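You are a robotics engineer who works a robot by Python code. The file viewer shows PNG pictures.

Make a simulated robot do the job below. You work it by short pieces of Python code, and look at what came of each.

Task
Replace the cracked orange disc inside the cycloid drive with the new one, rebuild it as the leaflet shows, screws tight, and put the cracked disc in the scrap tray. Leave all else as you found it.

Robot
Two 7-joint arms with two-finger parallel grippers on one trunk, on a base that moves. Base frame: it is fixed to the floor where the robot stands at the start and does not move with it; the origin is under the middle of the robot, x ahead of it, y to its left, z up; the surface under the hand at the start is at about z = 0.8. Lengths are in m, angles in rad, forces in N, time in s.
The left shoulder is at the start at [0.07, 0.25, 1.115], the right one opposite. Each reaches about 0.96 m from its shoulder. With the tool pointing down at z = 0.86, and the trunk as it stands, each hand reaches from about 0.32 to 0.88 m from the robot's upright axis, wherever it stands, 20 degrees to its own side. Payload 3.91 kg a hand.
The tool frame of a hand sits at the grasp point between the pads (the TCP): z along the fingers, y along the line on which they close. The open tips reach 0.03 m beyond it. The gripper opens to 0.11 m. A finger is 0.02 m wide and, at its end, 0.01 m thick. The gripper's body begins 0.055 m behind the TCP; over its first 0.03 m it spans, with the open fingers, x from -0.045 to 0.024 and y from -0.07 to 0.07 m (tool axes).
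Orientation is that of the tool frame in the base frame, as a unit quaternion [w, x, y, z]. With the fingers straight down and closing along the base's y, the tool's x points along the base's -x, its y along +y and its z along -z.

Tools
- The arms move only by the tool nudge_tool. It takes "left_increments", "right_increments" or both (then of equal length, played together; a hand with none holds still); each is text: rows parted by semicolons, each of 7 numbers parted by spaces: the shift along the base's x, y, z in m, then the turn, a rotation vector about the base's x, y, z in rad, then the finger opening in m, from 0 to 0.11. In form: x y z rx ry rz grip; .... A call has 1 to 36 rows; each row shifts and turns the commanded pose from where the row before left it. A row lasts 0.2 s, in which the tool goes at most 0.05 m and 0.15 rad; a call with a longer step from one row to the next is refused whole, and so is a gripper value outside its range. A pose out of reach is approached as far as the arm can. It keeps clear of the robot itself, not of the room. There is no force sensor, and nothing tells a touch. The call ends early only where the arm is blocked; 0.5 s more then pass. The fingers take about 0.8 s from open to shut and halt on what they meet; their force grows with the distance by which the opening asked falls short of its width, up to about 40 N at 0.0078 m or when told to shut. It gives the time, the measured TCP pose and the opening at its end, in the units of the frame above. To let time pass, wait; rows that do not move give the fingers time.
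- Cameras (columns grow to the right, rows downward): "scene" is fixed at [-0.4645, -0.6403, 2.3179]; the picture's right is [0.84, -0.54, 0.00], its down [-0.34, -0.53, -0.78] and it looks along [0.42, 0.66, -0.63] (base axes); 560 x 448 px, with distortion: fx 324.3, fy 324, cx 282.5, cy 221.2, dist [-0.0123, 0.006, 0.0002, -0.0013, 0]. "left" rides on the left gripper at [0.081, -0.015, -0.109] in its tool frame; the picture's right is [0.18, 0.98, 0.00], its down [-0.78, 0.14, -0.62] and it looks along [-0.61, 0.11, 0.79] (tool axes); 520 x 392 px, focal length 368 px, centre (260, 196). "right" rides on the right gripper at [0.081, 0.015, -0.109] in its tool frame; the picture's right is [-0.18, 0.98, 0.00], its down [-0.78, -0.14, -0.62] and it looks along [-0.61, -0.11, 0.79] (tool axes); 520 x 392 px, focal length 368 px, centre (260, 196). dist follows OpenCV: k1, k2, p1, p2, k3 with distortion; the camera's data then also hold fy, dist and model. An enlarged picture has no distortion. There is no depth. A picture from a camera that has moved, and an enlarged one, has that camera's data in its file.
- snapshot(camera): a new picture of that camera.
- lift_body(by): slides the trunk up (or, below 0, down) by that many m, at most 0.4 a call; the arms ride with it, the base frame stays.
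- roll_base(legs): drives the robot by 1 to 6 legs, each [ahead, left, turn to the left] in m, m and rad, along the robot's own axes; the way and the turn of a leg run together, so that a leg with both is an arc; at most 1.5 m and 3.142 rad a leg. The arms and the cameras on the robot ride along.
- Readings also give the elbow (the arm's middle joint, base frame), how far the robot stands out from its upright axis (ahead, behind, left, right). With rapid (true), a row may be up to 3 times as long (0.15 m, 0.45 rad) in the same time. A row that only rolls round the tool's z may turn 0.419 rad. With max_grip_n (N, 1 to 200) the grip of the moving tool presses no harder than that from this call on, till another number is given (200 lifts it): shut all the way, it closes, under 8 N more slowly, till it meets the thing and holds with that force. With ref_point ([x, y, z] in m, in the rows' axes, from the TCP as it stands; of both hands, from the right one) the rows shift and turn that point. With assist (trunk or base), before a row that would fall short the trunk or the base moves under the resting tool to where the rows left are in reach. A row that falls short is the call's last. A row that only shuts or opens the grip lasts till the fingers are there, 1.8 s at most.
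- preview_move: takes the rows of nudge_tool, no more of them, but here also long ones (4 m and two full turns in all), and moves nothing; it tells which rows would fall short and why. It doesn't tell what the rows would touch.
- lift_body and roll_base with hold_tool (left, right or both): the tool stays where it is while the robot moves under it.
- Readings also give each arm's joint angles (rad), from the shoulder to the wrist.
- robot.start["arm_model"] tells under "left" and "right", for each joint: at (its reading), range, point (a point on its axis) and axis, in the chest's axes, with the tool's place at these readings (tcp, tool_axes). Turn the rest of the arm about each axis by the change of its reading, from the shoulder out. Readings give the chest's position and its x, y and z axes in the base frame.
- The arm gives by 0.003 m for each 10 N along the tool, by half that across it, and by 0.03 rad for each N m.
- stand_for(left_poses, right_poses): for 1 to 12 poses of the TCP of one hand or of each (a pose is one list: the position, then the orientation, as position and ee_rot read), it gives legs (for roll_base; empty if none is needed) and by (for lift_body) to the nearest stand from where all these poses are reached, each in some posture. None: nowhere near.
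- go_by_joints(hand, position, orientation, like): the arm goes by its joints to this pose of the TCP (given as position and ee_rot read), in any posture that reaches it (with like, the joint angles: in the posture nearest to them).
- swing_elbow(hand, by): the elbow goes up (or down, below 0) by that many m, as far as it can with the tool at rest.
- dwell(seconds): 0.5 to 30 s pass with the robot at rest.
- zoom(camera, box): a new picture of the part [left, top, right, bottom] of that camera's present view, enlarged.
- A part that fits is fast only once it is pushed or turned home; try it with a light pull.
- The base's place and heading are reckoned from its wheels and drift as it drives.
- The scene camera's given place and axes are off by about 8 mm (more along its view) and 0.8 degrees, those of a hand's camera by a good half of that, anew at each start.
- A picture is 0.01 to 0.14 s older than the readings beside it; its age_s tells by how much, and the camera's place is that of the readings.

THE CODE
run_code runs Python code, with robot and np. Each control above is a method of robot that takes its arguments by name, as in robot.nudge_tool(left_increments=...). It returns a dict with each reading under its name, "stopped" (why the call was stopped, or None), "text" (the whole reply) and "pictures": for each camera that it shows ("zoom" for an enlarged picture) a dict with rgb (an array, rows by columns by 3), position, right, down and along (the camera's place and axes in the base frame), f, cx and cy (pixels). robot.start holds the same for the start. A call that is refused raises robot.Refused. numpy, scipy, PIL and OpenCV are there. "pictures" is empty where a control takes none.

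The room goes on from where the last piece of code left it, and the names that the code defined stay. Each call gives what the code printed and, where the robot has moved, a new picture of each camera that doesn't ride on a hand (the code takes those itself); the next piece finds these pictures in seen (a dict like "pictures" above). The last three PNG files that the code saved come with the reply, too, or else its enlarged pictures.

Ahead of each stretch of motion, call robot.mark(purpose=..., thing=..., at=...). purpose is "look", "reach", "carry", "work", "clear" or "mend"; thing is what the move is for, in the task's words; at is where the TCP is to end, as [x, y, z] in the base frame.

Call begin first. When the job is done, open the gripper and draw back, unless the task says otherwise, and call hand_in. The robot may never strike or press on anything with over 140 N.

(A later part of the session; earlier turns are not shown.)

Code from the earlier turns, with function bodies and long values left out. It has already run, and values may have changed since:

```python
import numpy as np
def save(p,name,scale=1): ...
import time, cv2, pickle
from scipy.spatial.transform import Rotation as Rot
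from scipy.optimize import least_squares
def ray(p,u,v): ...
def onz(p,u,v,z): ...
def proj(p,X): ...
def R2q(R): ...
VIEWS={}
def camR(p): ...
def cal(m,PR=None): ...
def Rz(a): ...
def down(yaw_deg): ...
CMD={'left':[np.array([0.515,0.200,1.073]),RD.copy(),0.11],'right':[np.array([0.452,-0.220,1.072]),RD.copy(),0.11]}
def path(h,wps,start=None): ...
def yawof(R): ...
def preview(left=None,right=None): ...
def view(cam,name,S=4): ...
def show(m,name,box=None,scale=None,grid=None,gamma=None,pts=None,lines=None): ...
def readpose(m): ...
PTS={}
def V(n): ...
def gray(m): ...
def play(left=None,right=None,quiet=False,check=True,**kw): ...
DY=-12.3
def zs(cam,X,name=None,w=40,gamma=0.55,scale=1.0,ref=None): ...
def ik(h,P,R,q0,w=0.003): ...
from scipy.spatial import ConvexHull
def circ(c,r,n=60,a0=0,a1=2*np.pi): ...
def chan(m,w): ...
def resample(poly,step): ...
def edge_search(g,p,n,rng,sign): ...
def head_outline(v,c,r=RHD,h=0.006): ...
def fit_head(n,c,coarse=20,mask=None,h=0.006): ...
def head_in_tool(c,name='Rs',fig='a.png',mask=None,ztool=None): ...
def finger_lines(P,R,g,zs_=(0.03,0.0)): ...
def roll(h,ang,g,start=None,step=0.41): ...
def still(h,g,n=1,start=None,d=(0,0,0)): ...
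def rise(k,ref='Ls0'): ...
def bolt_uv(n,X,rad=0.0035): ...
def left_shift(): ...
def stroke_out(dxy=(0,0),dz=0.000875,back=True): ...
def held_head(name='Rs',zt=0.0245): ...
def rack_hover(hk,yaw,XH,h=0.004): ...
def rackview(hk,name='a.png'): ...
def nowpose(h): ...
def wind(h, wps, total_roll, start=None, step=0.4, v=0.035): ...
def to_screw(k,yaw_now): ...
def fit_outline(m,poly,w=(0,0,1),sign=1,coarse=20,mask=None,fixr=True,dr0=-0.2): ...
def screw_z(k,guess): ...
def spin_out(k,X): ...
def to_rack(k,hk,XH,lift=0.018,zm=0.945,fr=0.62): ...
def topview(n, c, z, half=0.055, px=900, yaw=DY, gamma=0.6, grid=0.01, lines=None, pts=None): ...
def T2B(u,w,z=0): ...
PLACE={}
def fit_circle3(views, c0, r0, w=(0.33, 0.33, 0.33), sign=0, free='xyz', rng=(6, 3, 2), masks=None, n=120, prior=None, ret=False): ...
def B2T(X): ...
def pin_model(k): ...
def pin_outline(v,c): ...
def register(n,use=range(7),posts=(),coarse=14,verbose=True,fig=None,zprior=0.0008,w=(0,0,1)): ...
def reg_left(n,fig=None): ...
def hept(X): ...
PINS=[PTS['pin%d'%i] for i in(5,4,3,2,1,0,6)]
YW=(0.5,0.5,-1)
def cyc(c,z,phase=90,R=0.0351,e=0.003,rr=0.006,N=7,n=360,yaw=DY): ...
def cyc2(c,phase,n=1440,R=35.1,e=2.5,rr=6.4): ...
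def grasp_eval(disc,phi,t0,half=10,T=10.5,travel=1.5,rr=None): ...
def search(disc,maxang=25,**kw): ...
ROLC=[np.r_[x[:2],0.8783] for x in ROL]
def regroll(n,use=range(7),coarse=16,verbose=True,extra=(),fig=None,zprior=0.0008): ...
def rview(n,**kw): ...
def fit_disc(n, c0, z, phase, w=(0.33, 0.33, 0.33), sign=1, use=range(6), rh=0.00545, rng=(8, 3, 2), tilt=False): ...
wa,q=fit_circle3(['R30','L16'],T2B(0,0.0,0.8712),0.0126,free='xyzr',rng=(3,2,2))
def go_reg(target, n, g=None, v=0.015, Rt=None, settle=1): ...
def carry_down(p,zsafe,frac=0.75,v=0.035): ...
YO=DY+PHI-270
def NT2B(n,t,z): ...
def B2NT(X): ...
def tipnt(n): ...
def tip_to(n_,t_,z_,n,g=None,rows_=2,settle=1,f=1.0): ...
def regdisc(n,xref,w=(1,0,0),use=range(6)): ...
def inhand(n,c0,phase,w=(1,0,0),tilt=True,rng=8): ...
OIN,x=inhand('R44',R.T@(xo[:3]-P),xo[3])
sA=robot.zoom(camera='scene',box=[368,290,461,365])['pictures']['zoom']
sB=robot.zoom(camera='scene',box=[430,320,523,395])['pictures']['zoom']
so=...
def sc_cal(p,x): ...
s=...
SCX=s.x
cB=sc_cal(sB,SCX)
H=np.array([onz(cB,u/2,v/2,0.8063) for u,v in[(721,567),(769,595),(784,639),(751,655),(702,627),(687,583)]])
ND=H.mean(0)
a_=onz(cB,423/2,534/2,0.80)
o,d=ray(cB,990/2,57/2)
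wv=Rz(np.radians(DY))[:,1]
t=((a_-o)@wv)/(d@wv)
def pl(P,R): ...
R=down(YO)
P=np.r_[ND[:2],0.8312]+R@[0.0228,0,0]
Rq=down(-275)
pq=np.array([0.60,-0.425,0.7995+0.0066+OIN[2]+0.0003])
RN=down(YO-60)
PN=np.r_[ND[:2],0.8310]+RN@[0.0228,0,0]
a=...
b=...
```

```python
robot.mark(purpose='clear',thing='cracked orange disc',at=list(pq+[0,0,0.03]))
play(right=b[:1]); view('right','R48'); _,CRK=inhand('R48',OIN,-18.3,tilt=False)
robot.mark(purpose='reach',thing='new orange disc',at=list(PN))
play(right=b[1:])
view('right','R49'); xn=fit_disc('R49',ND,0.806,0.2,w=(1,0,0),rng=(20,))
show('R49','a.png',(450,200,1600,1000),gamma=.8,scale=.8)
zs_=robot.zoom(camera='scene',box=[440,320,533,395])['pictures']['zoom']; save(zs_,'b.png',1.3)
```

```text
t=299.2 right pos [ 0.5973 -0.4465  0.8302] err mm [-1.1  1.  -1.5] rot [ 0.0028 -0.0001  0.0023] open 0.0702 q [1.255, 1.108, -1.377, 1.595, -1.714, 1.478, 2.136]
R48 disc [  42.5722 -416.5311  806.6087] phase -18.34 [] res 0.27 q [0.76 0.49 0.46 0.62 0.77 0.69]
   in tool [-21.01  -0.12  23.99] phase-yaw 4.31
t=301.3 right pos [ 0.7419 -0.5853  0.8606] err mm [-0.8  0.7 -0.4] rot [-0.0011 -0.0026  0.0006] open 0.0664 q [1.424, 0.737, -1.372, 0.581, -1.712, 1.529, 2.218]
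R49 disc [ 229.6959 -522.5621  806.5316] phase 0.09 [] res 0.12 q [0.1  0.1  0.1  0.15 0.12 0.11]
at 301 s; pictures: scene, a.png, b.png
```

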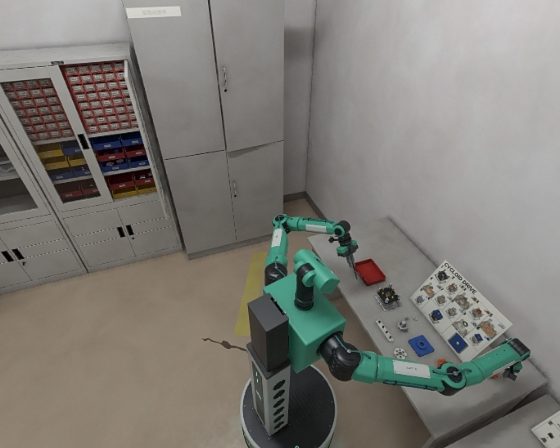

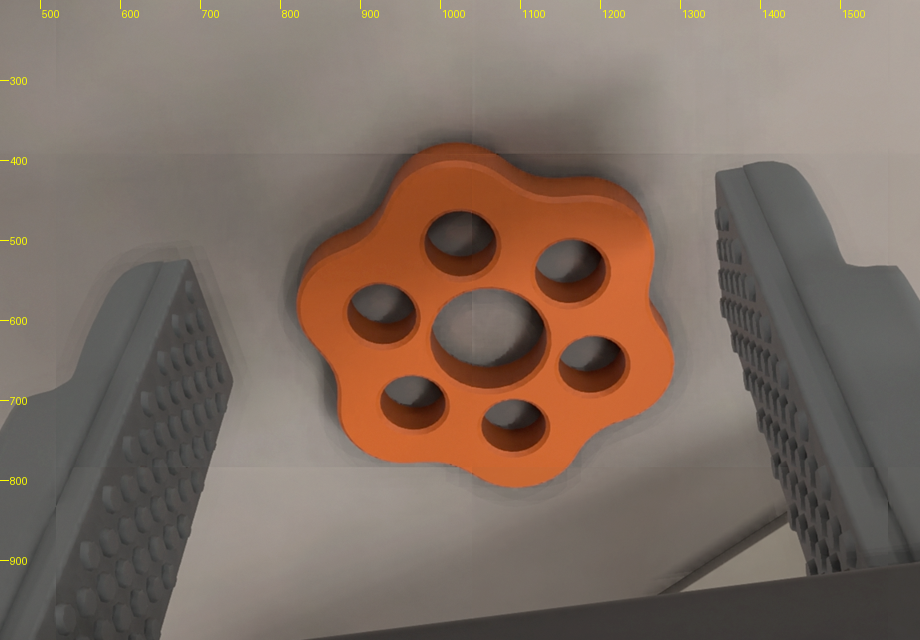

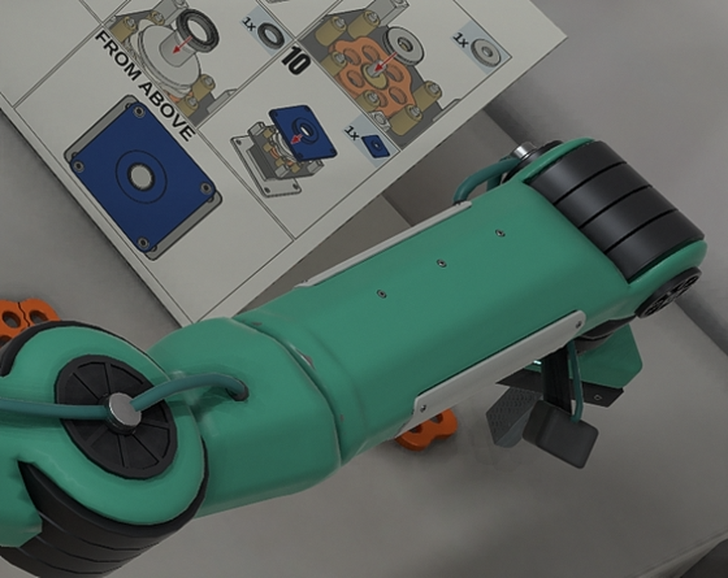

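```python
WANT=np.array([-0.0230,0.0004,0.0253])
P,R=readpose(VIEWS['R49']); X=R.T@(xn[:3]-P); d=R@(X-WANT); dy=np.radians((xn[3]+DY-yawof(R)+30)%60-30-4.3); print(X*1000,d*1000,np.degrees(dy))
play(right=path('right',[dict(d=d+[0,0,0.0008],R=Rz(dy)@CMD['right'][1],g=0.061,v=0.01),dict(n=1)]))
view('right','R50'); X,xn=inhand('R50',WANT,0.1,tilt=False,rng=16)
show('R50','a.png',(550,250,1500,1000),gamma=.8,scale=.6)
```

```text
[-23.9284  -0.0048  54.101 ] [  1.0087   0.3107 -28.7994] 0.058062021500316696
t=303.1 right pos [ 0.7431 -0.5853  0.8331] err mm [-0.6  0.4  0.1] rot [0.     0.     0.0014] open 0.0633 q [1.388, 0.714, -1.37, 0.534, -1.709, 1.491, 2.196]
R50 disc [ 229.7941 -522.3916  807.4141] phase 0.08 [] res 0.1 q [0.1  0.09 0.12 0.17 0.14 0.12]
   in tool [-23.64   0.55  26.11] phase-yaw 4.33
at 303 s; pictures: scene, a.png
```

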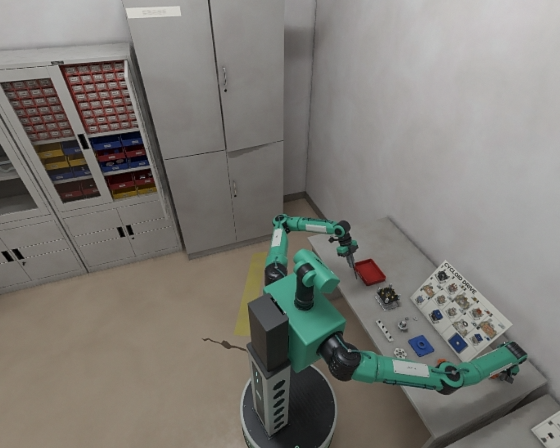

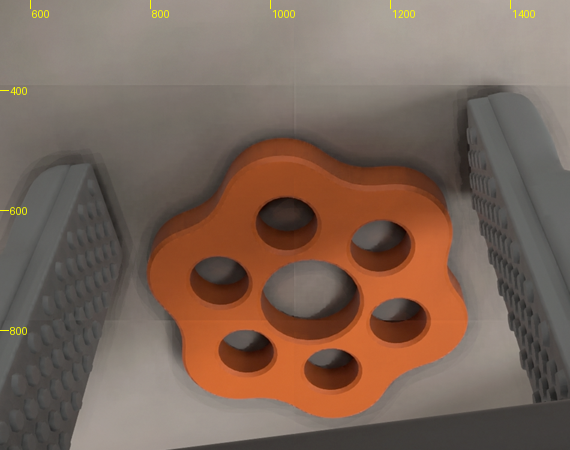

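```python
P,R=readpose(VIEWS['R50']); d=R@(X-WANT-[0.0001,0,0])
a=still('right',0.058,1,d=d); a+=still('right',0.058,1,start=a[-1]); a+=still('right',0.0,1,start=a[-1])
play(right=a,max_grip_n=15)
view('right','R51'); NIN,xn=inhand('R51',WANT,0.1,rng=16)
show('R51','a.png',(550,250,1500,1000),gamma=.8,scale=.6)
```

```text
t=304.8 right pos [ 0.7463 -0.5834  0.8333] err mm [2.2 1.7 1.1] rot [0.0022 0.0052 0.004 ] open 0.0541 q [1.389, 0.703, -1.372, 0.518, -1.709, 1.491, 2.189]
R51 disc [ 231.249  -521.6399  807.7991] phase 0.11 [-0.0052  0.0046] res 0.18 q [0.22 0.19 0.25 0.26 0.31 0.29]
   in tool [-22.57   0.37  25.08] phase-yaw 4.24
at 305 s; pictures: scene, a.png
```

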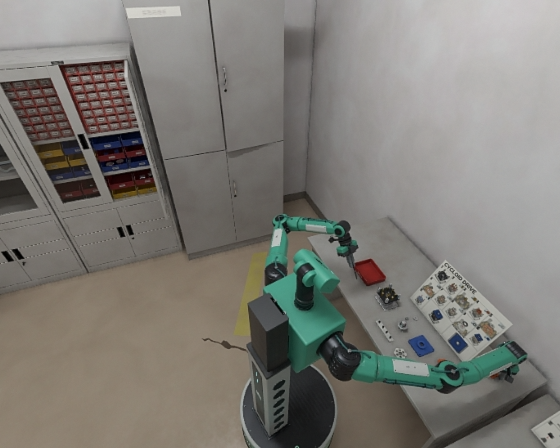

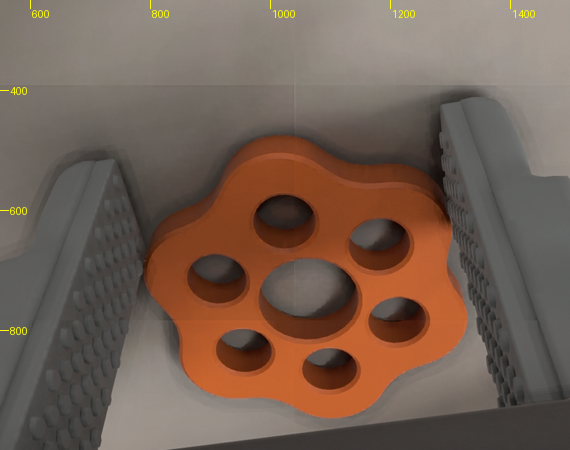

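```python
view('left','L18'); regroll('L18',coarse=8)
bc,q=fit_circle3(['L18'],T2B(0,-0.0023,0.8657),0.00853,w=YW,free='xy',rng=(4,2,2),sign=-1); print('brass cam',B2T(bc)*1000,q)
b2,q=fit_circle3(['L18','R41'],bc[:3],0.00853,w=(0,1,0),free='xyz',rng=(2,2),sign=-1); print('with R41',B2T(b2)*1000,q)
show('L18','b.png',(1360,270,1740,540),gamma=.7,scale=2.2,lines=[proj(V('L18'),circ(bc[:3],bc[3]))])
OT=T2B(0.0001,-0.0025,0.8648); RI=down(YO)
PI=OT-RI@NIN
robot.mark(purpose='carry',thing='new orange disc',at=list(PI))
play(right=path('right',[dict(d=(-0.004,0,0.03),n=2,ease=False),dict(p=(0.645,-0.535,0.90),R=down(-296),ease=False,v=0.035),dict(p=(0.61,-0.40,0.925),R=down(-278),ease=False),dict(p=(0.635,-0.12,0.935),R=down(-260),ease=False),dict(p=PI+[0,0,0.04],R=RI,ease=False,v=0.025),dict(p=PI+[0,0,0.027],n=2,ease=False),dict(n=1)]))
view('right','R52'); NIN,x=inhand('R52',NIN,0.1)
show('R52','a.png',(550,200,1500,1000),gamma=.7,scale=.9)
```

```text
L18 corr [-1.12 -0.22  0.49  0.05  0.38 -0.34] res px [(0, -0.2, -0.1), (2, 0.2, -0.2), (3, 0.2, -0.2), (4, 0.1, 0.6), (5, -0.2, -0.1), (6, -0.2, 0.0)]
brass cam [ -0.9302  -1.4037 865.7   ] 0.3839649641866245
with R41 [ -0.4982  -1.4753 865.4755] 0.4265691731907533
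t=310.6 right pos [ 0.6497 -0.0325  0.916 ] err mm [-2.5  1.6 -0.9] rot [ 0.      0.     -0.0001] open 0.0541 q [1.471, 0.302, -1.424, 1.401, -1.688, 1.667, 2.421]
R52 disc [ -1.6735  -1.5773 891.7338] phase -0.04 [-0.0029  0.0003] res 0.08 q [0.09 0.09 0.08 0.11 0.11 0.27]
   in tool [-22.63   0.37  25.11] phase-yaw 4.29
at 311 s; pictures: scene, b.png, a.png
```

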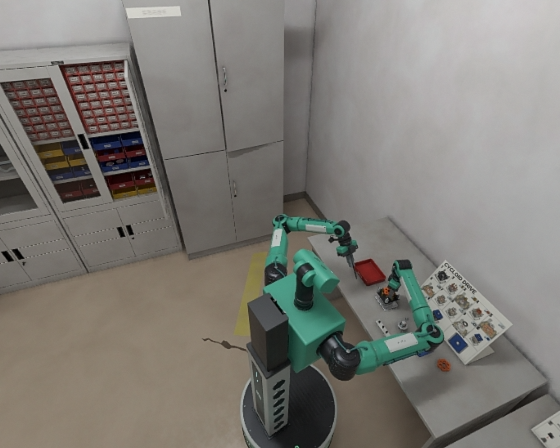

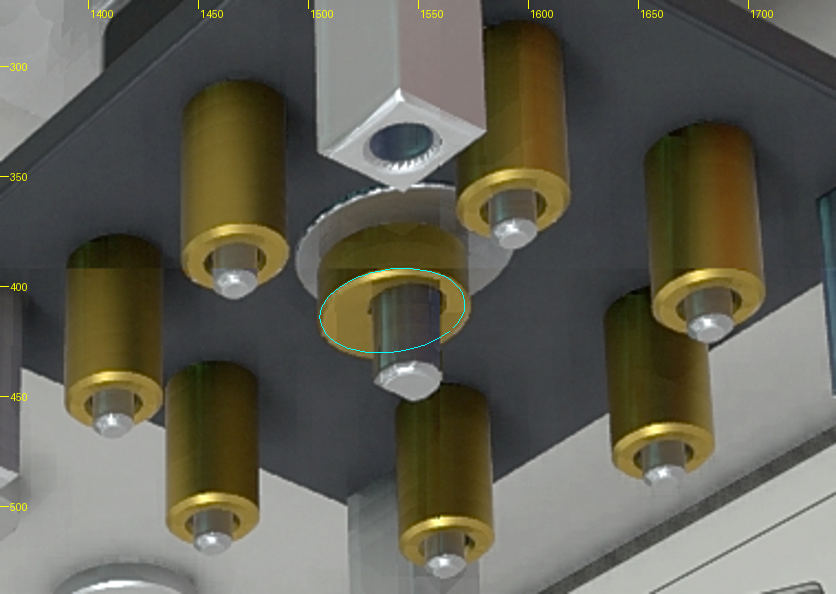

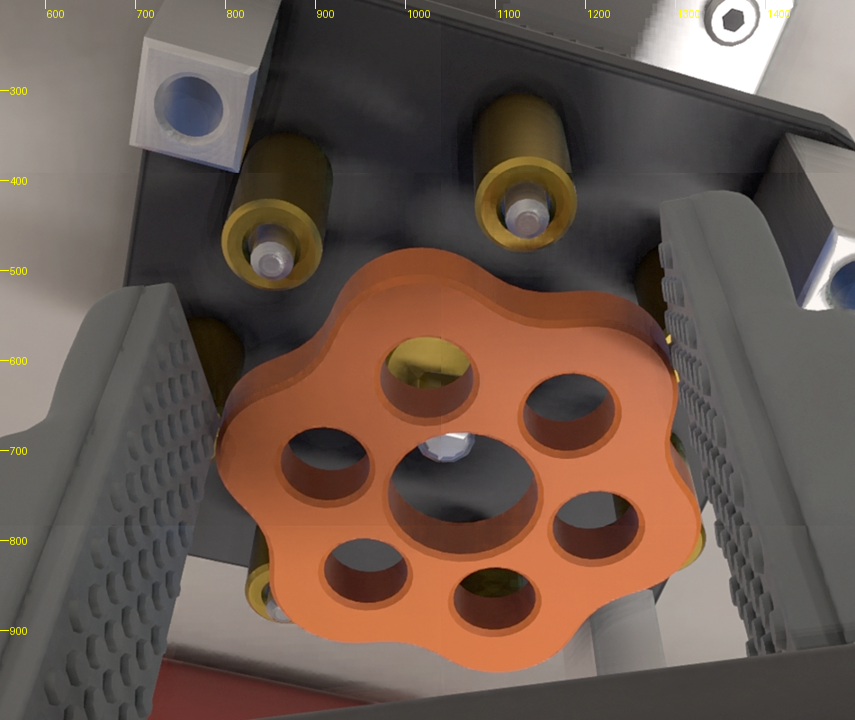

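```python
v=V('L18'); c=T2B(0,-0.0023,0.8655)
uv=proj(v,np.vstack([circ(c,0.0085),circ(c-[0,0,0.0005],0.009),circ(c-[0,0,0.0072],0.009)])); s,dr,q,p=fit_outline(VIEWS['L18'],uv[ConvexHull(uv).vertices],w=YW,sign=-1,coarse=6,dr0=0)
BC=onz(v,*(proj(v,c)+s),0.8655); print('brass cam',B2T(BC)*1000,q)
y,q=fit_circle3(['R41'],c,0.00853,w=(0,1,0),free='xyr',rng=(6,3,2),sign=-1); print('R41',B2T(y)*1000,y[3],q)
# far right bolt
ptsb=[ray(V('R10'),630,70.6)]+[ray(V(n),*bolt_uv(n,T2B(0.033,-0.045,0.8081),0.006)) for n in('R41','R42','R43')]
BFR=np.mean([o+d*(0.8081-o[2])/d[2] for o,d in ptsb],0); print([np.round(B2T(o+d*(0.8081-o[2])/d[2])*1000,2) for o,d in ptsb])
def plane_match(ref,n,X,rad,search=20,hole=0):
    vr,vn=V(ref),V(n); u0=proj(vn,X); ppm=vn['f']/((X-vn['position'])@vn['along']); h=int(rad*ppm)+1
    iu,iv=int(round(u0[0])),int(round(u0[1])); uu,vv=np.meshgrid(np.arange(iu-h,iu+h)+.5,np.arange(iv-h,iv+h)+.5)
    D=vn['along']+((uu-vn['cx'])/vn['f'])[...,None]*vn['right']+((vv-vn['cy'])/vn['f'])[...,None]*vn['down']
    W=vn['position']+D*((X[2]-vn['position'][2])/D[...,2])[...,None]; r_=np.linalg.norm((W-X)[...,:2],axis=2)
    uv=(proj(vr,W.reshape(-1,3)).reshape(2*h,2*h,2)-.5).astype(np.float32)
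    if uv.min()<0 or iv-h-search<0 or iu-h-search<0: return None,0
    T=cv2.remap(gray(VIEWS[ref]),uv[...,0],uv[...,1],cv2.INTER_LINEAR); M=((r_<rad)&(r_>=hole)).astype(np.float32)
    c=cv2.matchTemplate(gray(VIEWS[n])[iv-h-search:iv+h+search,iu-h-search:iu+h+search],T,cv2.TM_CCOEFF_NORMED,mask=M); c=np.nan_to_num(c,nan=0,posinf=0,neginf=0)
    j,i=np.unravel_index(c.argmax(),c.shape)
    if min(i,j)==0 or max(i,j)==2*search: return None,0
    sub=lambda a,b,c_:(a-c_)/(2*(a-2*b+c_)+1e-12)
    return u0+[i-search+sub(*c[j,i-1:i+2]),j-search+sub(*c[j-1:j+2,i])],c.max()
def regtpl(n,ref,feats,thr=0.7,verbose=True):
    m=VIEWS[n]; m.pop('PR',None); P0,R0=readpose(m)
    for search in(24,5):
        obs=[]
        for nm,X,rad,hole in feats:
            uv,sc=plane_match(ref,n,X,rad,search,hole)
            if sc>thr: obs.append((nm,X,uv,sc))
        def res(x):
            w_=cal(m,(P0+x[:3],Rot.from_rotvec(x[3:]).as_matrix()@R0))
            return np.r_[np.concatenate([(proj(w_,X)-uv)/0.5 for nm,X,uv,sc in obs]),x[:3]/0.001,x[3:]/0.0015]
        s=least_squares(res,np.zeros(6),loss='soft_l1',f_scale=1.5,x_scale=0.001); m['PR']=(P0+s.x[:3],Rot.from_rotvec(s.x[3:]).as_matrix()@R0)
    if verbose: print(n,'corr',np.round(s.x*1000,2),[(nm,round(float(sc),2),*np.round(r*.5,1).tolist()) for (nm,X,uv,sc),r in zip(obs,s.fun[:2*len(obs)].reshape(-1,2))])
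    return m['PR']
POST={k:np.r_[PTS['s'+k][:2],0.8853] for k in('NR','FR','NL','FL')}
FO=[('postFR',POST['FR'],0.0075,0),('bolt',BFR,0.0035,0),('pin0',PINS[0],0.0026,0),('pin1',PINS[1],0.0026,0),('rol0',ROLC[0],0.0065,0.003),('rol1',ROLC[1],0.0065,0.003)]
def disc_now(n,ln,IN,w=(1,0,0),ref='R41',feats=None,phase=0):
    X,x=inhand(n,IN,phase,w=w); P,R=regtpl(n,ref,feats or FO); c=P+R@X; ph=(x[3]+yawof(R)-yawof(readpose(VIEWS[n])[1])+30)%60-30
    print('   right cam: disc',np.round(B2T(c)*1000,2),'phase %.2f'%ph)
    if ln:
        view('left',ln); regtpl(ln,'L15',FL_,verbose=False); y=fit_disc(ln,c,c[2],0,w=w,rng=(5,)); print('   left cam at that height',np.round(B2T(onz(V(ln),*proj(V(ln),y[:3]),c[2]))*1000,2))
    return X,c,ph
FL_=[('postNL',POST['NL'],0.0075,0),('postFL',POST['FL'],0.0075,0),('postNR',POST['NR'],0.0075,0),('bNR',PTS['boltNR'],0.005,0),('bNL',PTS['boltNL'],0.005,0)]
NIN,c,ph=disc_now('R52','L19',NIN)
zs('left',T2B(0,0,0.88),scale=1.2).save('b.png')
```

```text
brass cam [  0.1919  -2.2144 865.5   ] 0.45237068410622133
R41 [  0.1624  -2.3698 865.5   ] 0.008542760418989786 0.07198187503638132
[array([ 35.06, -45.08, 808.1 ]), array([ 35.06, -45.44, 808.1 ]), array([ 35.04, -45.42, 808.1 ]), array([ 35.02, -45.42, 808.1 ])]
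R52 disc [ -1.6731  -1.5781 891.7351] phase -0.04 [-0.0029  0.0002] res 0.08 q [0.1  0.09 0.08 0.1  0.11 0.29]
   in tool [-22.62   0.37  25.11] phase-yaw 4.29
R52 corr [-0.05 -0.38 -0.34 -0.55  0.36  0.09] [('postFR', 0.99, 0.0, 0.0), ('bolt', 0.99, 0.1, -0.1), ('pin0', 0.88, -0.1, -0.1), ('pin1', 0.91, 0.0, 0.1)]
   right cam: disc [ -1.65  -1.97 891.39] phase -0.03
L19 disc [ -0.8475  -2.7091 890.531 ] phase 0.07 [] res 0.05 q [0.38 0.31 0.29 0.29 0.26 0.32]
   left cam at that height [ -1.76  -1.78 891.39]
at 311 s; pictures: b.png
```

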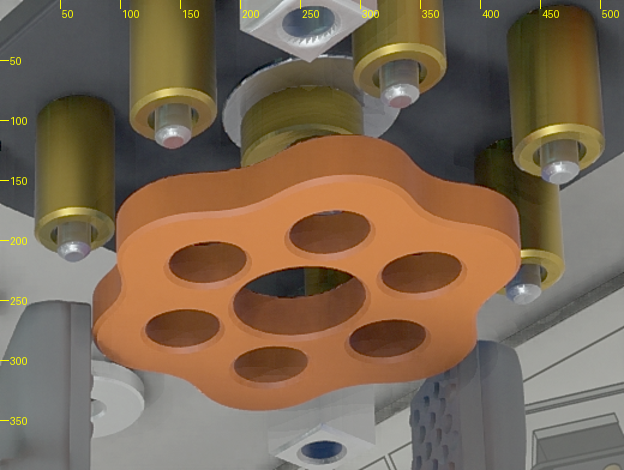

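```python
def step_to(c,target,rows_=2,f=1.0,settle=1,dyaw=0,**kw):
    d=(np.array(target)-c)*[f,f,1]
    wps=[dict(d=(d[0],d[1],d[2]/(rows_+1)),n=1,R=Rz(np.radians(dyaw))@CMD['right'][1]),dict(d=(0,0,d[2]*rows_/(rows_+1)),n=rows_,ease=False)]+[dict(n=1)]*settle
    play(right=path('right',wps),**kw)
step_to(c,T2B(0.00015,-0.0024,0.8858),rows_=1,f=0.85)
view('right','R53'); NIN,c,ph=disc_now('R53',None,NIN)
zs('left',T2B(0,0,0.88),scale=1.2).save('b.png')
```

```text
t=311.5 right pos [ 0.6521 -0.0319  0.9105] err mm [-1.5  2.9 -0.8] rot [ 0.      0.     -0.0001] open 0.0541 q [1.464, 0.3, -1.429, 1.395, -1.695, 1.658, 2.416]
R53 disc [  0.424   -1.0834 885.4919] phase 0.00 [-0.0036  0.0003] res 0.07 q [0.11 0.1  0.08 0.11 0.13 0.19]
   in tool [-22.62   0.37  25.11] phase-yaw 4.30
R53 corr [-0.76 -0.54 -0.65 -0.5   0.67  0.16] [('postFR', 0.99, 0.0, 0.1), ('bolt', 0.99, 0.2, -0.1), ('pin0', 0.86, -0.1, -0.2), ('pin1', 0.87, -0.0, 0.1)]
   right cam: disc [ -0.22  -1.79 884.83] phase 0.01
at 312 s; pictures: scene, b.png
```

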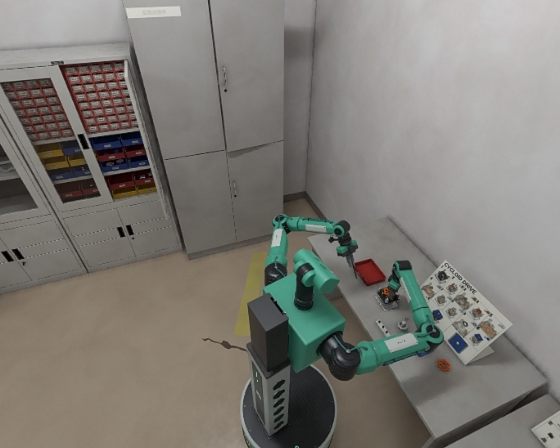

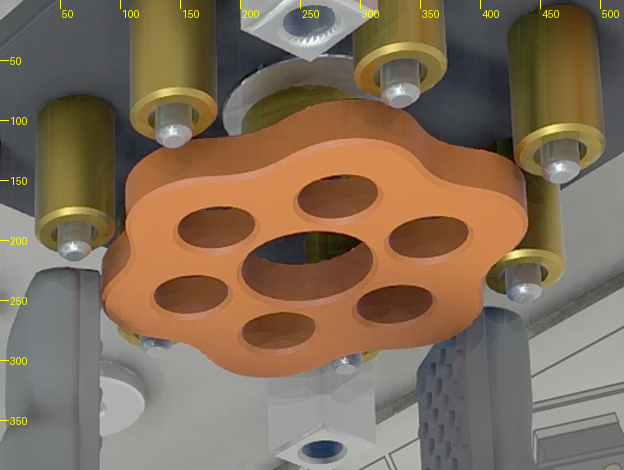

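```python
d=T2B(0.00015,-0.0025,0)-c
play(right=path('right',[dict(d=(d[0],d[1],0),n=1),dict(d=(0,0,-0.004),n=2,ease=False),dict(n=1)]))
view('right','R54'); NIN,c,ph=disc_now('R54',None,NIN,ref='R42')
zs('left',T2B(0,0,0.88),scale=1.2).save('b.png')
```

```text
t=312.4 right pos [ 0.6518 -0.0339  0.9079] err mm [-2.1  1.6  0.6] rot [ 0.      0.     -0.0001] open 0.0541 q [1.461, 0.304, -1.431, 1.395, -1.696, 1.655, 2.414]
R54 disc [  0.9822  -2.2668 882.114 ] phase -0.03 [-0.0042  0.0015] res 0.06 q [0.13 0.1  0.07 0.11 0.15 0.17]
   in tool [-22.63   0.37  25.12] phase-yaw 4.29
R54 corr [-0.58 -0.71 -0.24 -0.7   0.06  0.03] [('postFR', 0.99, 0.0, -0.1), ('bolt', 0.99, 0.0, -0.2), ('pin0', 0.91, -0.3, -0.1), ('pin1', 0.88, 0.2, 0.3)]
   right cam: disc [  0.57  -3.1  881.86] phase -0.02
at 312 s; pictures: scene, b.png
```

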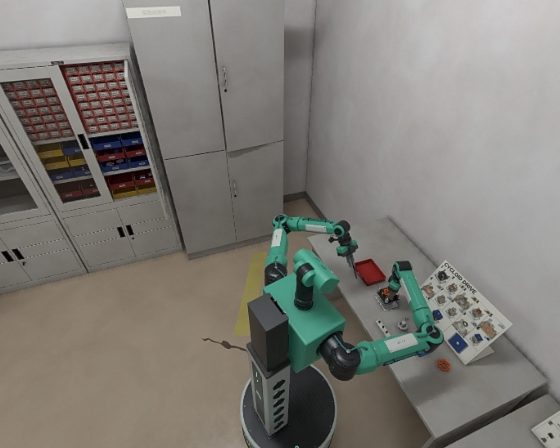

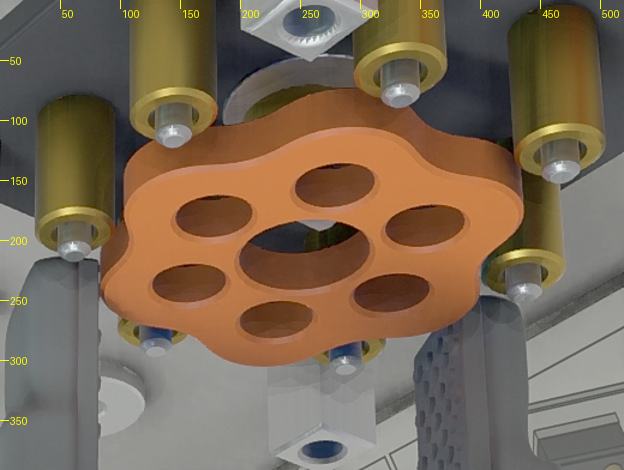

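```python
step_to(c,T2B(0.00015,-0.0024,0.8735),rows_=2,f=0.5)
view('right','R55'); NIN,c,ph=disc_now('R55',None,NIN,ref='R42')
show('R55','a.png',(550,250,1500,1000),gamma=.7,scale=.6)
```

```text
t=313.5 right pos [ 0.652  -0.0339  0.8971] err mm [-1.7  1.2 -1.8] rot [-0.0016  0.0012 -0.0001] open 0.0541 q [1.449, 0.302, -1.438, 1.391, -1.707, 1.642, 2.412]
R55 disc [ -0.0479  -2.2857 872.1394] phase -0.02 [-0.0042 -0.    ] res 0.03 q [0.07 0.09 0.08 0.11 0.1  0.11]
   in tool [-22.64   0.37  25.11] phase-yaw 4.30
R55 corr [0.18 0.04 0.12 0.42 0.11 0.28] [('postFR', 0.99, -0.2, -0.4), ('bolt', 0.99, -0.1, -0.0), ('pin0', 0.86, -0.3, 0.0), ('pin1', 0.96, -0.1, -0.3), ('rol1', 0.73, 3.9, 1.6)]
   right cam: disc [  0.1   -2.2  872.27] phase -0.00
at 314 s; pictures: scene, a.png
```

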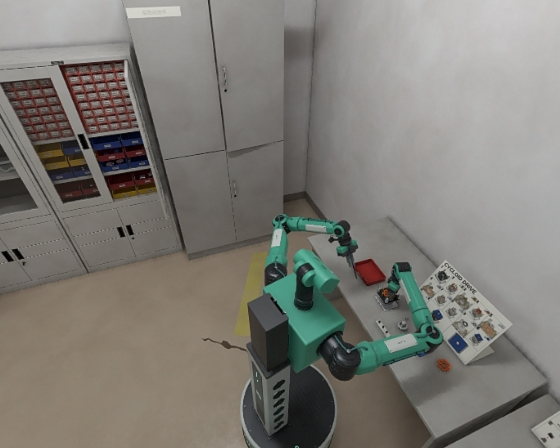

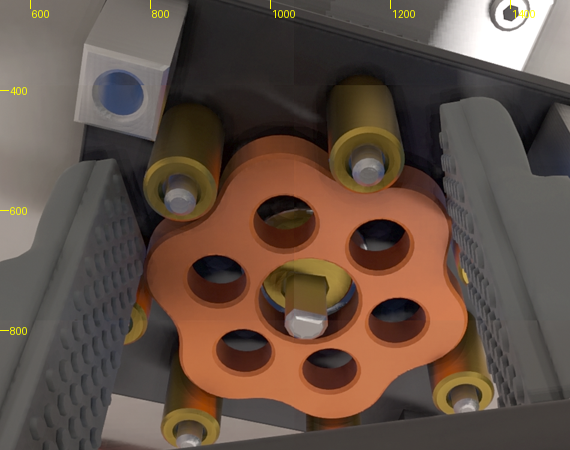

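```python
play(right=path('right',[dict(d=(0,0,-0.0078),n=4,ease=False),dict(n=1)]))
view('right','R56'); NIN2,c,ph=disc_now('R56',None,NIN,ref='R43')
show('R56','a.png',(550,250,1500,1000),gamma=.7,scale=.6)
zs('left',T2B(0,0,0.872),scale=1.2).save('b.png')
```

```text
t=314.6 right pos [ 0.6523 -0.0327  0.892 ] err mm [-1.4  2.4  0.9] rot [ 0.      0.     -0.0001] open 0.0541 q [1.442, 0.3, -1.442, 1.389, -1.712, 1.635, 2.412]
R56 disc [  0.1942  -1.2001 866.6757] phase 0.02 [-0.0042  0.0007] res 0.05 q [0.1  0.11 0.11 0.1  0.13 0.14]
   in tool [-22.63   0.37  25.1 ] phase-yaw 4.30
R56 corr [-0.19 -0.87 -0.21 -0.46  0.08 -0.01] [('postFR', 0.98, -0.1, -0.3), ('bolt', 0.99, -0.0, -0.2), ('pin0', 0.97, -0.2, 0.0), ('pin1', 0.97, -0.2, -0.3), ('rol0', 0.91, -0.1, 0.1), ('rol1', 0.91, 3.5, 1.4)]
   right cam: disc [  0.2   -2.1  866.46] phase 0.02
at 315 s; pictures: scene, a.png, b.png
```

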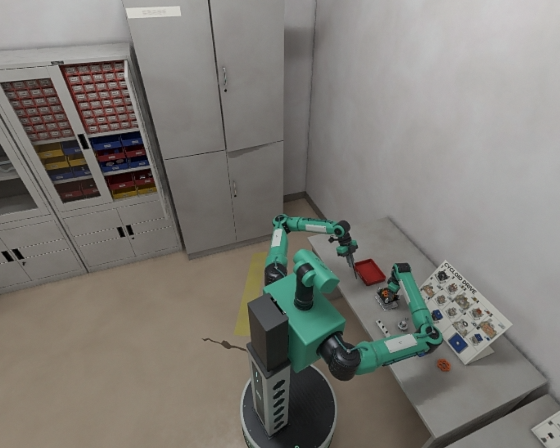

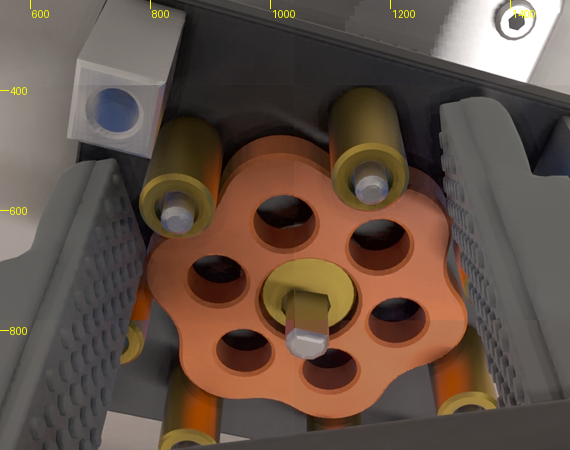

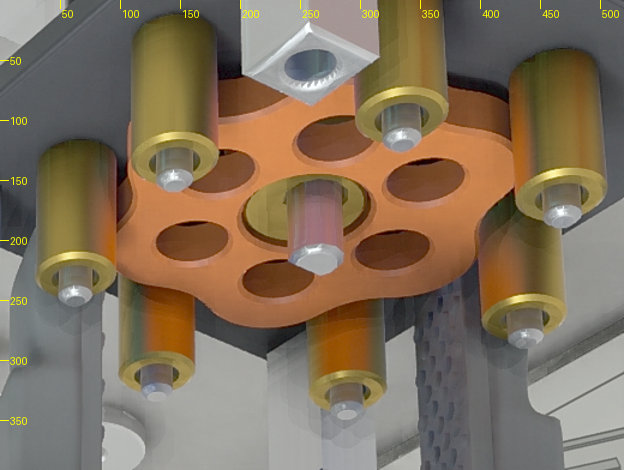

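```python
play(right=still('right',0.0,1,d=(0,0,-0.0013)))
robot.mark(purpose='clear',thing='new orange disc',at=list(CMD['right'][0]+[0,0,0.04]))
a=still('right',0.059,1); a+=still('right',0.059,1,start=a[-1],d=NT2B(0,-0.002,0.002)-NT2B(0,0,0))
play(right=a)
view('right','R57'); regtpl('R57','R43',FO); xs=fit_disc('R57',OT,0.8648,0,w=(1,0,0),rng=(8,),tilt=True); print(tipnt('R57'))
show('R57','a.png',(550,250,1500,1000),gamma=.7,scale=.6)
```

```text
t=315.1 right pos [ 0.6527 -0.0328  0.8903] err mm [-1.   2.3  0.5] rot [-0.0016  0.0012 -0.0001] open 0.0541 q [1.438, 0.3, -1.443, 1.388, -1.714, 1.632, 2.41]
t=315.8 right pos [ 0.6541 -0.0343  0.8908] err mm [-0.1  2.8 -1. ] rot [-0.0031  0.0025 -0.0001] open 0.0592 q [1.442, 0.304, -1.442, 1.388, -1.71, 1.635, 2.407]
R57 corr [-0.44 -0.81  0.2  -0.02 -0.52  0.49] [('postFR', 0.98, -0.1, -0.2), ('bolt', 0.99, -0.1, -0.1), ('pin0', 0.91, 0.0, -0.3), ('pin1', 0.95, -0.4, -0.4), ('rol0', 0.85, -0.2, 0.3), ('rol1', 0.9, 3.3, 1.4)]
R57 disc [  0.5539  -2.0801 864.6637] phase 0.00 [-0.0001 -0.002 ] res 0.03 q [0.11 0.11 0.19 0.1  0.13 0.1 ]
[  0.2901 -27.1022 861.7021]
at 316 s; pictures: scene, a.png
```

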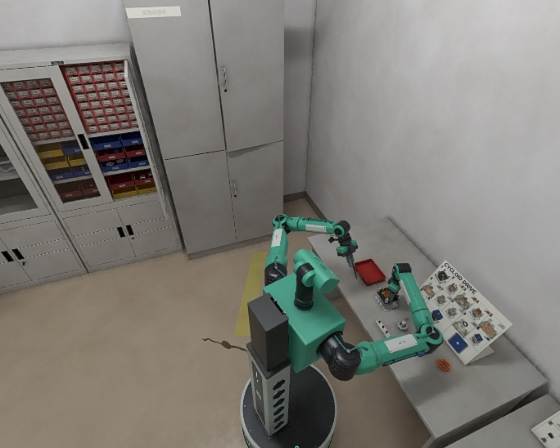

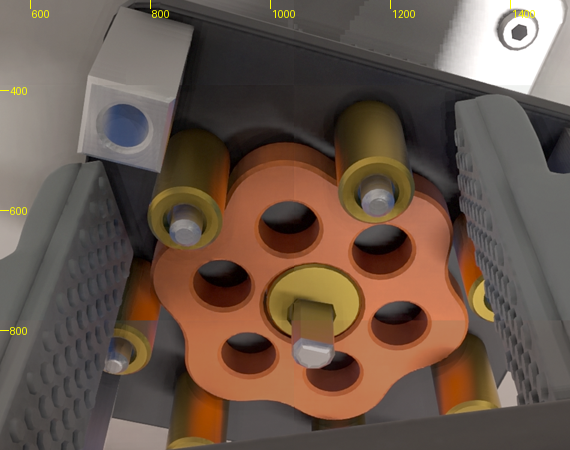

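```python
a=path('right',[dict(d=NT2B(0,-0.002,0.034)-NT2B(0,0,0),v=0.012)]); play(right=a,quiet=True)
pw_=PLACE['washer'][0]
robot.mark(purpose='reach',thing='washer',at=list(pw_))
b=wind('right',[[0.672,-0.11,0.94],[0.692,-0.17,0.925],pw_+[0,0,0.05]],np.radians(DY-YO)); b=[(P,R,0.059+(0.036-0.059)*(i+1)/len(b)) for i,(P,R,g) in enumerate(b)]
b+=path('right',[dict(p=pw_+[0,0,0.012],v=0.02,ease=False),dict(p=pw_+[0,0,0.001],n=2,ease=False),dict(n=1)],start=b[-1])
play(right=b,rapid=True)
def round_in_tool(n,zt,r,guess=(0,0),coarse=25,sign=0,mask=None,w=(.33,.33,.33)):
    m=VIEWS[n]; P,R=m.get('PR') or readpose(m); c=P+R@np.array([guess[0],guess[1],zt]); v=V(n)
    s,dr,q,p=fit_outline(m,proj(v,circ(c,r)),w=w,sign=sign,coarse=coarse,mask=mask,dr0=0)
    y,q=fit_circle3([n],onz(v,*(proj(v,c)+s),c[2]),r,free='xy',rng=(2,2),sign=sign,w=w,masks=[mask]); X=R.T@(y[:3]-P); print(n,'in tool',np.round(X*1000,2),'q %.2f'%q); return X,y
view('right','R58'); P,R=readpose(VIEWS['R58'])
X,y=round_in_tool('R58',P[2]-0.8046,0.01247)
show('R58','a.png',(780,330,1280,800),gamma=1,scale=1.2,lines=[proj(V('R58'),circ(y[:3],y[3]))]);
```

```text
t=320.7 right pos [ 0.6937 -0.1751  0.8307] err mm [-3.3  2.9 -1.4] rot [ 0.002  -0.0002  0.0022] open 0.0363 q [1.405, 0.52, -1.529, 1.332, -1.703, 1.492, -2.114]
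R58 in tool [-1.79 -1.46 25.82] q 0.40
at 321 s; pictures: scene, a.png
```

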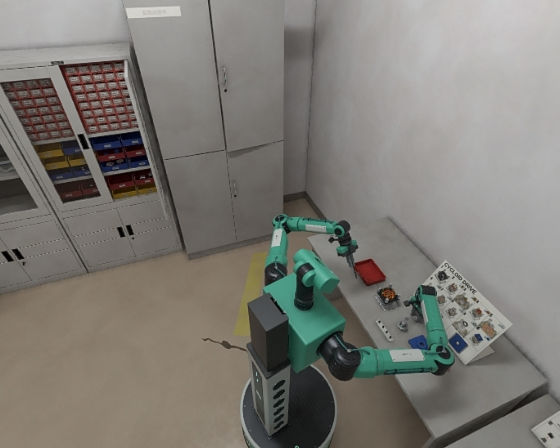

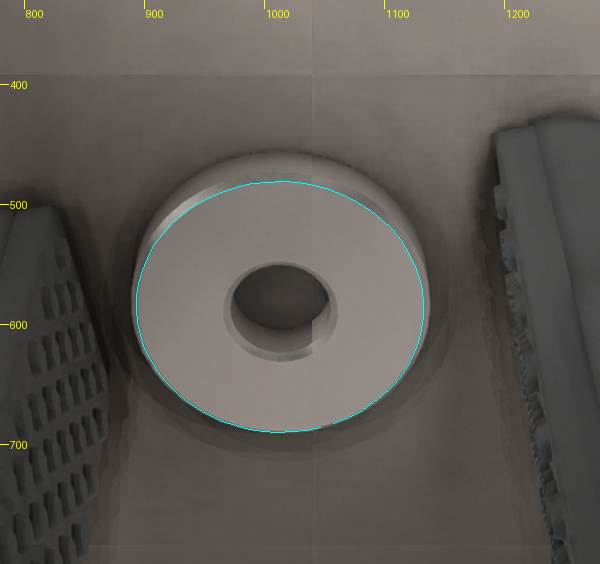

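```python
a=still('right',0.030,1,d=R@np.array([X[0],X[1],0])*[.8,.8,0]+[0,0,0.0004]); a+=still('right',0.0,1,start=a[-1]); play(right=a,max_grip_n=25)
def held_round(n,zt,r,guess=(0,0)):
    VIEWS[n].pop('PR',None); X,y=round_in_tool(n,zt,r,guess); P,R=readpose(VIEWS[n])
    y,q=fit_circle3([n],y[:3],r,free='xyz',rng=(2,2)); X=R.T@(y[:3]-P); print('  with depth by size',np.round(X*1000,2),'q %.2f'%q); return X
view('right','R59'); WIN_=held_round('R59',0.0262,0.012466)
SHAFT=T2B(0,0,0.8775)
pt=np.r_[SHAFT[:2],0.8775+0.003+0.005]-down(DY)@WIN_
robot.mark(purpose='carry',thing='washer',at=list(pt-[0,0,0.015]))
def carry_in(p,zsafe=0.935,R=None):
    P0=CMD['right'][0]; R=CMD['right'][1] if R is None else R
    return path('right',[dict(d=(0,0,0.02),n=2,ease=False),dict(p=np.r_[P0[:2]+0.3*(p-P0)[:2],zsafe],ease=False,v=0.035),dict(p=np.r_[P0[:2]+0.93*(p-P0)[:2],zsafe],R=R,ease=False,v=0.035),dict(p=p+[0,0,0.008],n=2,ease=False),dict(p=p,n=2,ease=False),dict(n=1)])
play(right=carry_in(pt))
P,R=rview('R60'); c=P+R@WIN_; print('washer',B2T(c)*1000)
keep=VIEWS['R60']['PR']; held_round('R60',0.0262,0.012466); VIEWS['R60']['PR']=keep
show('R60','a.png',(650,150,1400,800),gamma=.8,scale=1.0,lines=[proj(V('R60'),circ(c,0.012466)),proj(V('R60'),circ(SHAFT,0.003))])
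zs('left',T2B(0,0,0.88),scale=1.2).save('b.png')
```

```text
t=321.8 right pos [ 0.6954 -0.1776  0.8313] err mm [-2.8  1.8 -1.2] rot [0.0002 0.002  0.0022] open 0.0246 q [1.407, 0.518, -1.529, 1.323, -1.7, 1.496, -2.121]
R59 in tool [ 0.92  0.15 26.2 ] q 0.45
  with depth by size [ 0.93  0.16 26.2 ] q 0.47
t=324.7 right pos [ 0.6474 -0.0075  0.9102] err mm [-0.5  2.6 -1.5] rot [-0.0016  0.0042  0.0022] open 0.0246 q [1.515, 0.257, -1.508, 1.372, -1.635, 1.606, -1.815]
R60 corr [-0.1  -0.18  0.7  -0.62 -0.06 -0.35] res px [(0, 0.0, 0.4), (2, -0.4, -0.0), (5, 0.1, -0.3), (6, 0.1, 0.1)]
washer [ -1.2409   1.5252 885.1916]
R60 in tool [ 0.93 -0.11 26.2 ] q 0.39
  with depth by size [ 0.64 -0.11 26.69] q 0.32
at 325 s; pictures: scene, a.png, b.png
```

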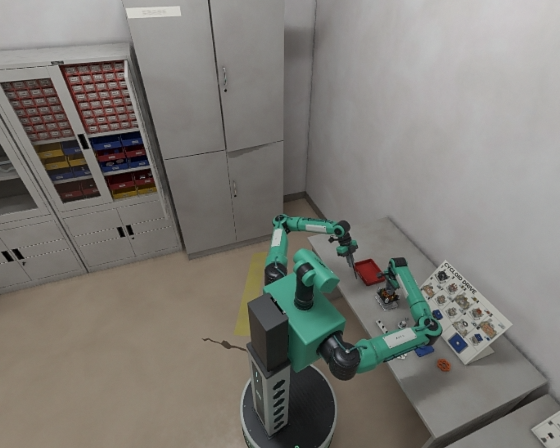

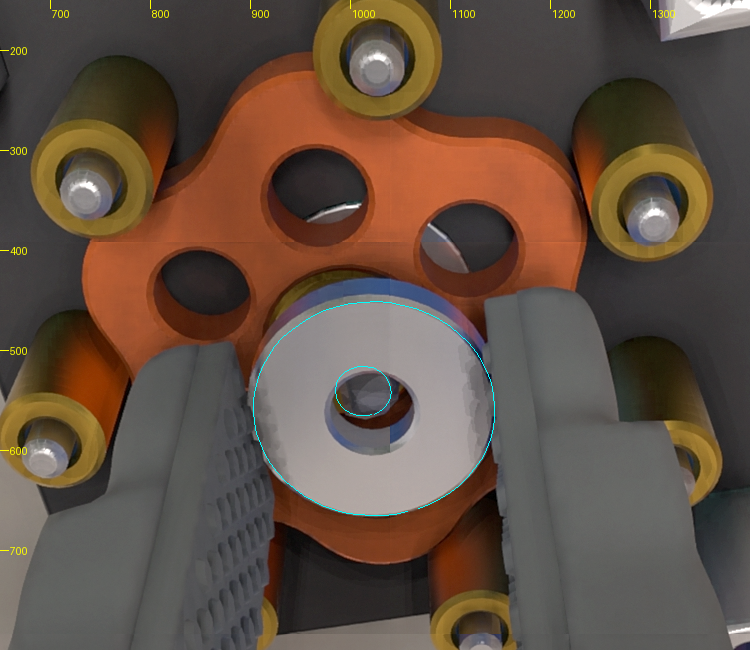

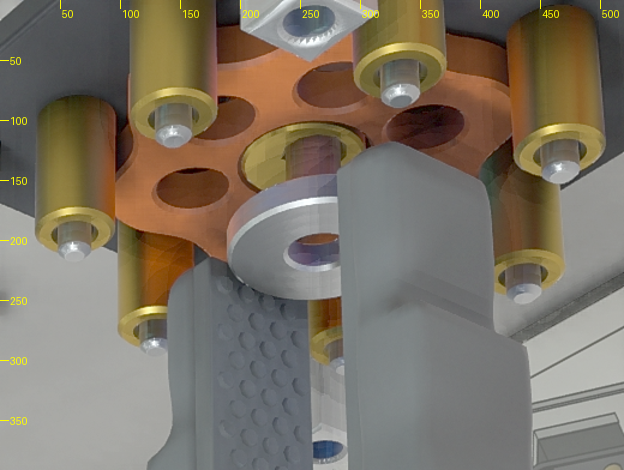

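```python
WIN_=np.array([0.00075,-0.00005,0.0265]); c=P+R@WIN_
step_to(c,T2B(0,0.0,0.8820),rows_=1,f=0.75)
P,R=rview('R61'); c=P+R@WIN_; print('washer',B2T(c)*1000)
show('R61','a.png',(800,350,1250,750),gamma=.8,scale=1.0,lines=[proj(V('R61'),circ(c,0.012466))]);
```

```text
t=325.4 right pos [ 0.6475 -0.0091  0.9094] err mm [-1.   2.1  0.6] rot [0.0002 0.002  0.0022] open 0.0246 q [1.511, 0.258, -1.51, 1.37, -1.637, 1.602, -1.819]
R61 corr [-0.02 -0.06 -0.4  -0.74  0.41 -0.19] res px [(0, -0.0, 0.4), (2, -0.4, -0.2), (5, 0.2, -0.3), (6, 0.1, 0.2)]
washer [ -0.13     0.1811 882.3747]
at 325 s; pictures: scene, a.png
```

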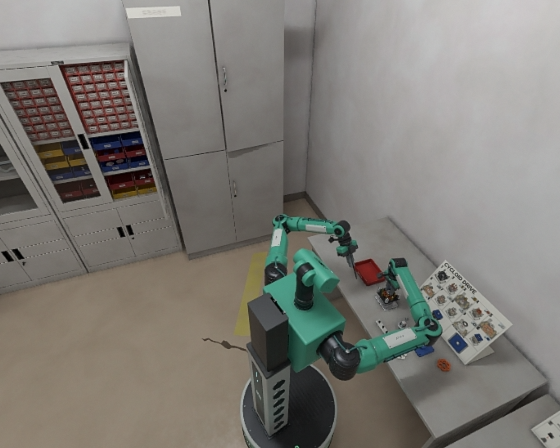

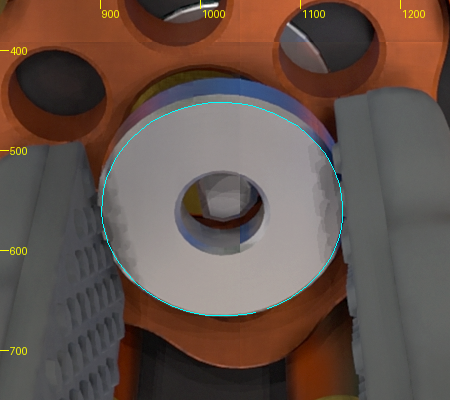

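```python
play(right=path('right',[dict(d=(0,0,-0.0122),n=5,ease=False),dict(n=1)]))
P,R=rview('R62'); c=P+R@WIN_; print('washer',B2T(c)*1000)
if c[2]<0.8716:
    robot.mark(purpose='clear',thing='washer',at=list(P+[0,0,0.03]))
    play(right=still('right',0.0295,1))
    P,R=rview('R63'); print(B2T(P)*1000)
    y,q=fit_circle3(['R63'],wa[:3],0.012466,free='xyz',rng=(8,3,2)); print(B2T(y)*1000,q)
    show('R63','a.png',(800,350,1250,750),gamma=.8,scale=1.0,lines=[proj(V('R63'),circ(y[:3],0.012466))]);
```

```text
t=326.7 right pos [ 0.6478 -0.0087  0.8964] err mm [-0.7  2.5 -0.2] rot [-0.0016  0.0042  0.0022] open 0.0246 q [1.497, 0.257, -1.518, 1.37, -1.648, 1.588, -1.819]
R62 corr [ 0.06  0.7   0.1  -0.72  0.08  0.13] res px [(0, 0.1, 0.3), (2, -0.4, -0.1), (5, 0.1, -0.4), (6, 0.1, 0.2)]
washer [ -0.3338   0.2933 870.9472]
t=327.4 right pos [ 0.6473 -0.0088  0.8961] err mm [-1.2  2.4 -0.5] rot [-0.0016  0.0042  0.0022] open 0.0297 q [1.497, 0.258, -1.518, 1.372, -1.648, 1.59, -1.817]
R63 corr [-0.04  0.6  -0.08  0.6  -0.59 -0.03] res px [(0, 1.9, -0.6), (2, -0.4, 0.5), (5, 0.1, -0.5), (6, -0.6, 0.6)]
[ -0.028    0.1231 897.0106]
[ -0.0074   0.2294 870.0776] 0.11643684504918056
at 327 s; pictures: scene, a.png
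```

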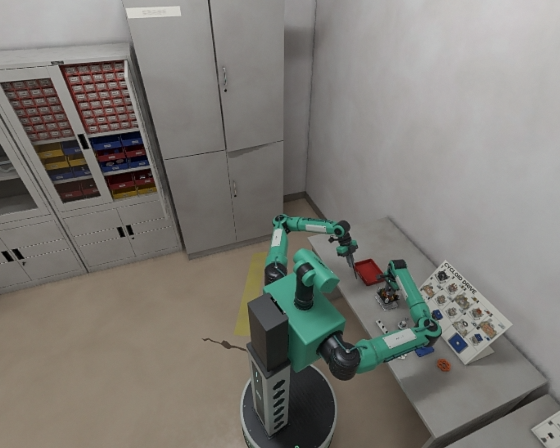

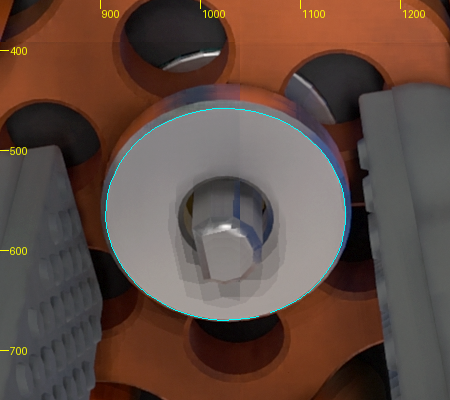

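```python
def go_fetch(p,g,R=None,zsafe=0.93,lift=0.026):
    P0=CMD['right'][0]; R=CMD['right'][1] if R is None else R
    return path('right',[dict(d=(0,0,lift),n=3,ease=False),dict(p=np.r_[P0[:2]+0.75*(p-P0)[:2],zsafe],ease=False,v=0.035,R=R,g=g),dict(p=p+[0,0,0.04],ease=False,v=0.035),dict(p=p+[0,0,0.008],n=2,ease=False),dict(p=p,n=2,ease=False),dict(n=1)])
pc_=PLACE['cam'][0]+[0.001,-0.001,0.0003]
robot.mark(purpose='reach',thing='upper cam',at=list(pc_))
play(right=go_fetch(pc_,0.028))
view('right','R64'); P,R=readpose(VIEWS['R64'])
X,y=round_in_tool('R64',P[2]-0.8076,0.00853)
show('R64','a.png',(820,380,1220,800),gamma=1,scale=1.2,lines=[proj(V('R64'),circ(y[:3],y[3]))]);
```

```text
t=330.3 right pos [ 0.6551 -0.1537  0.8315] err mm [-0.9  2.3 -0.3] rot [0.0002 0.002  0.0022] open 0.0287 q [1.401, 0.546, -1.543, 1.482, -1.709, 1.497, -1.99]
R64 in tool [ 0.25 -0.86 24.43] q 0.13
at 330 s; pictures: scene, a.png
```

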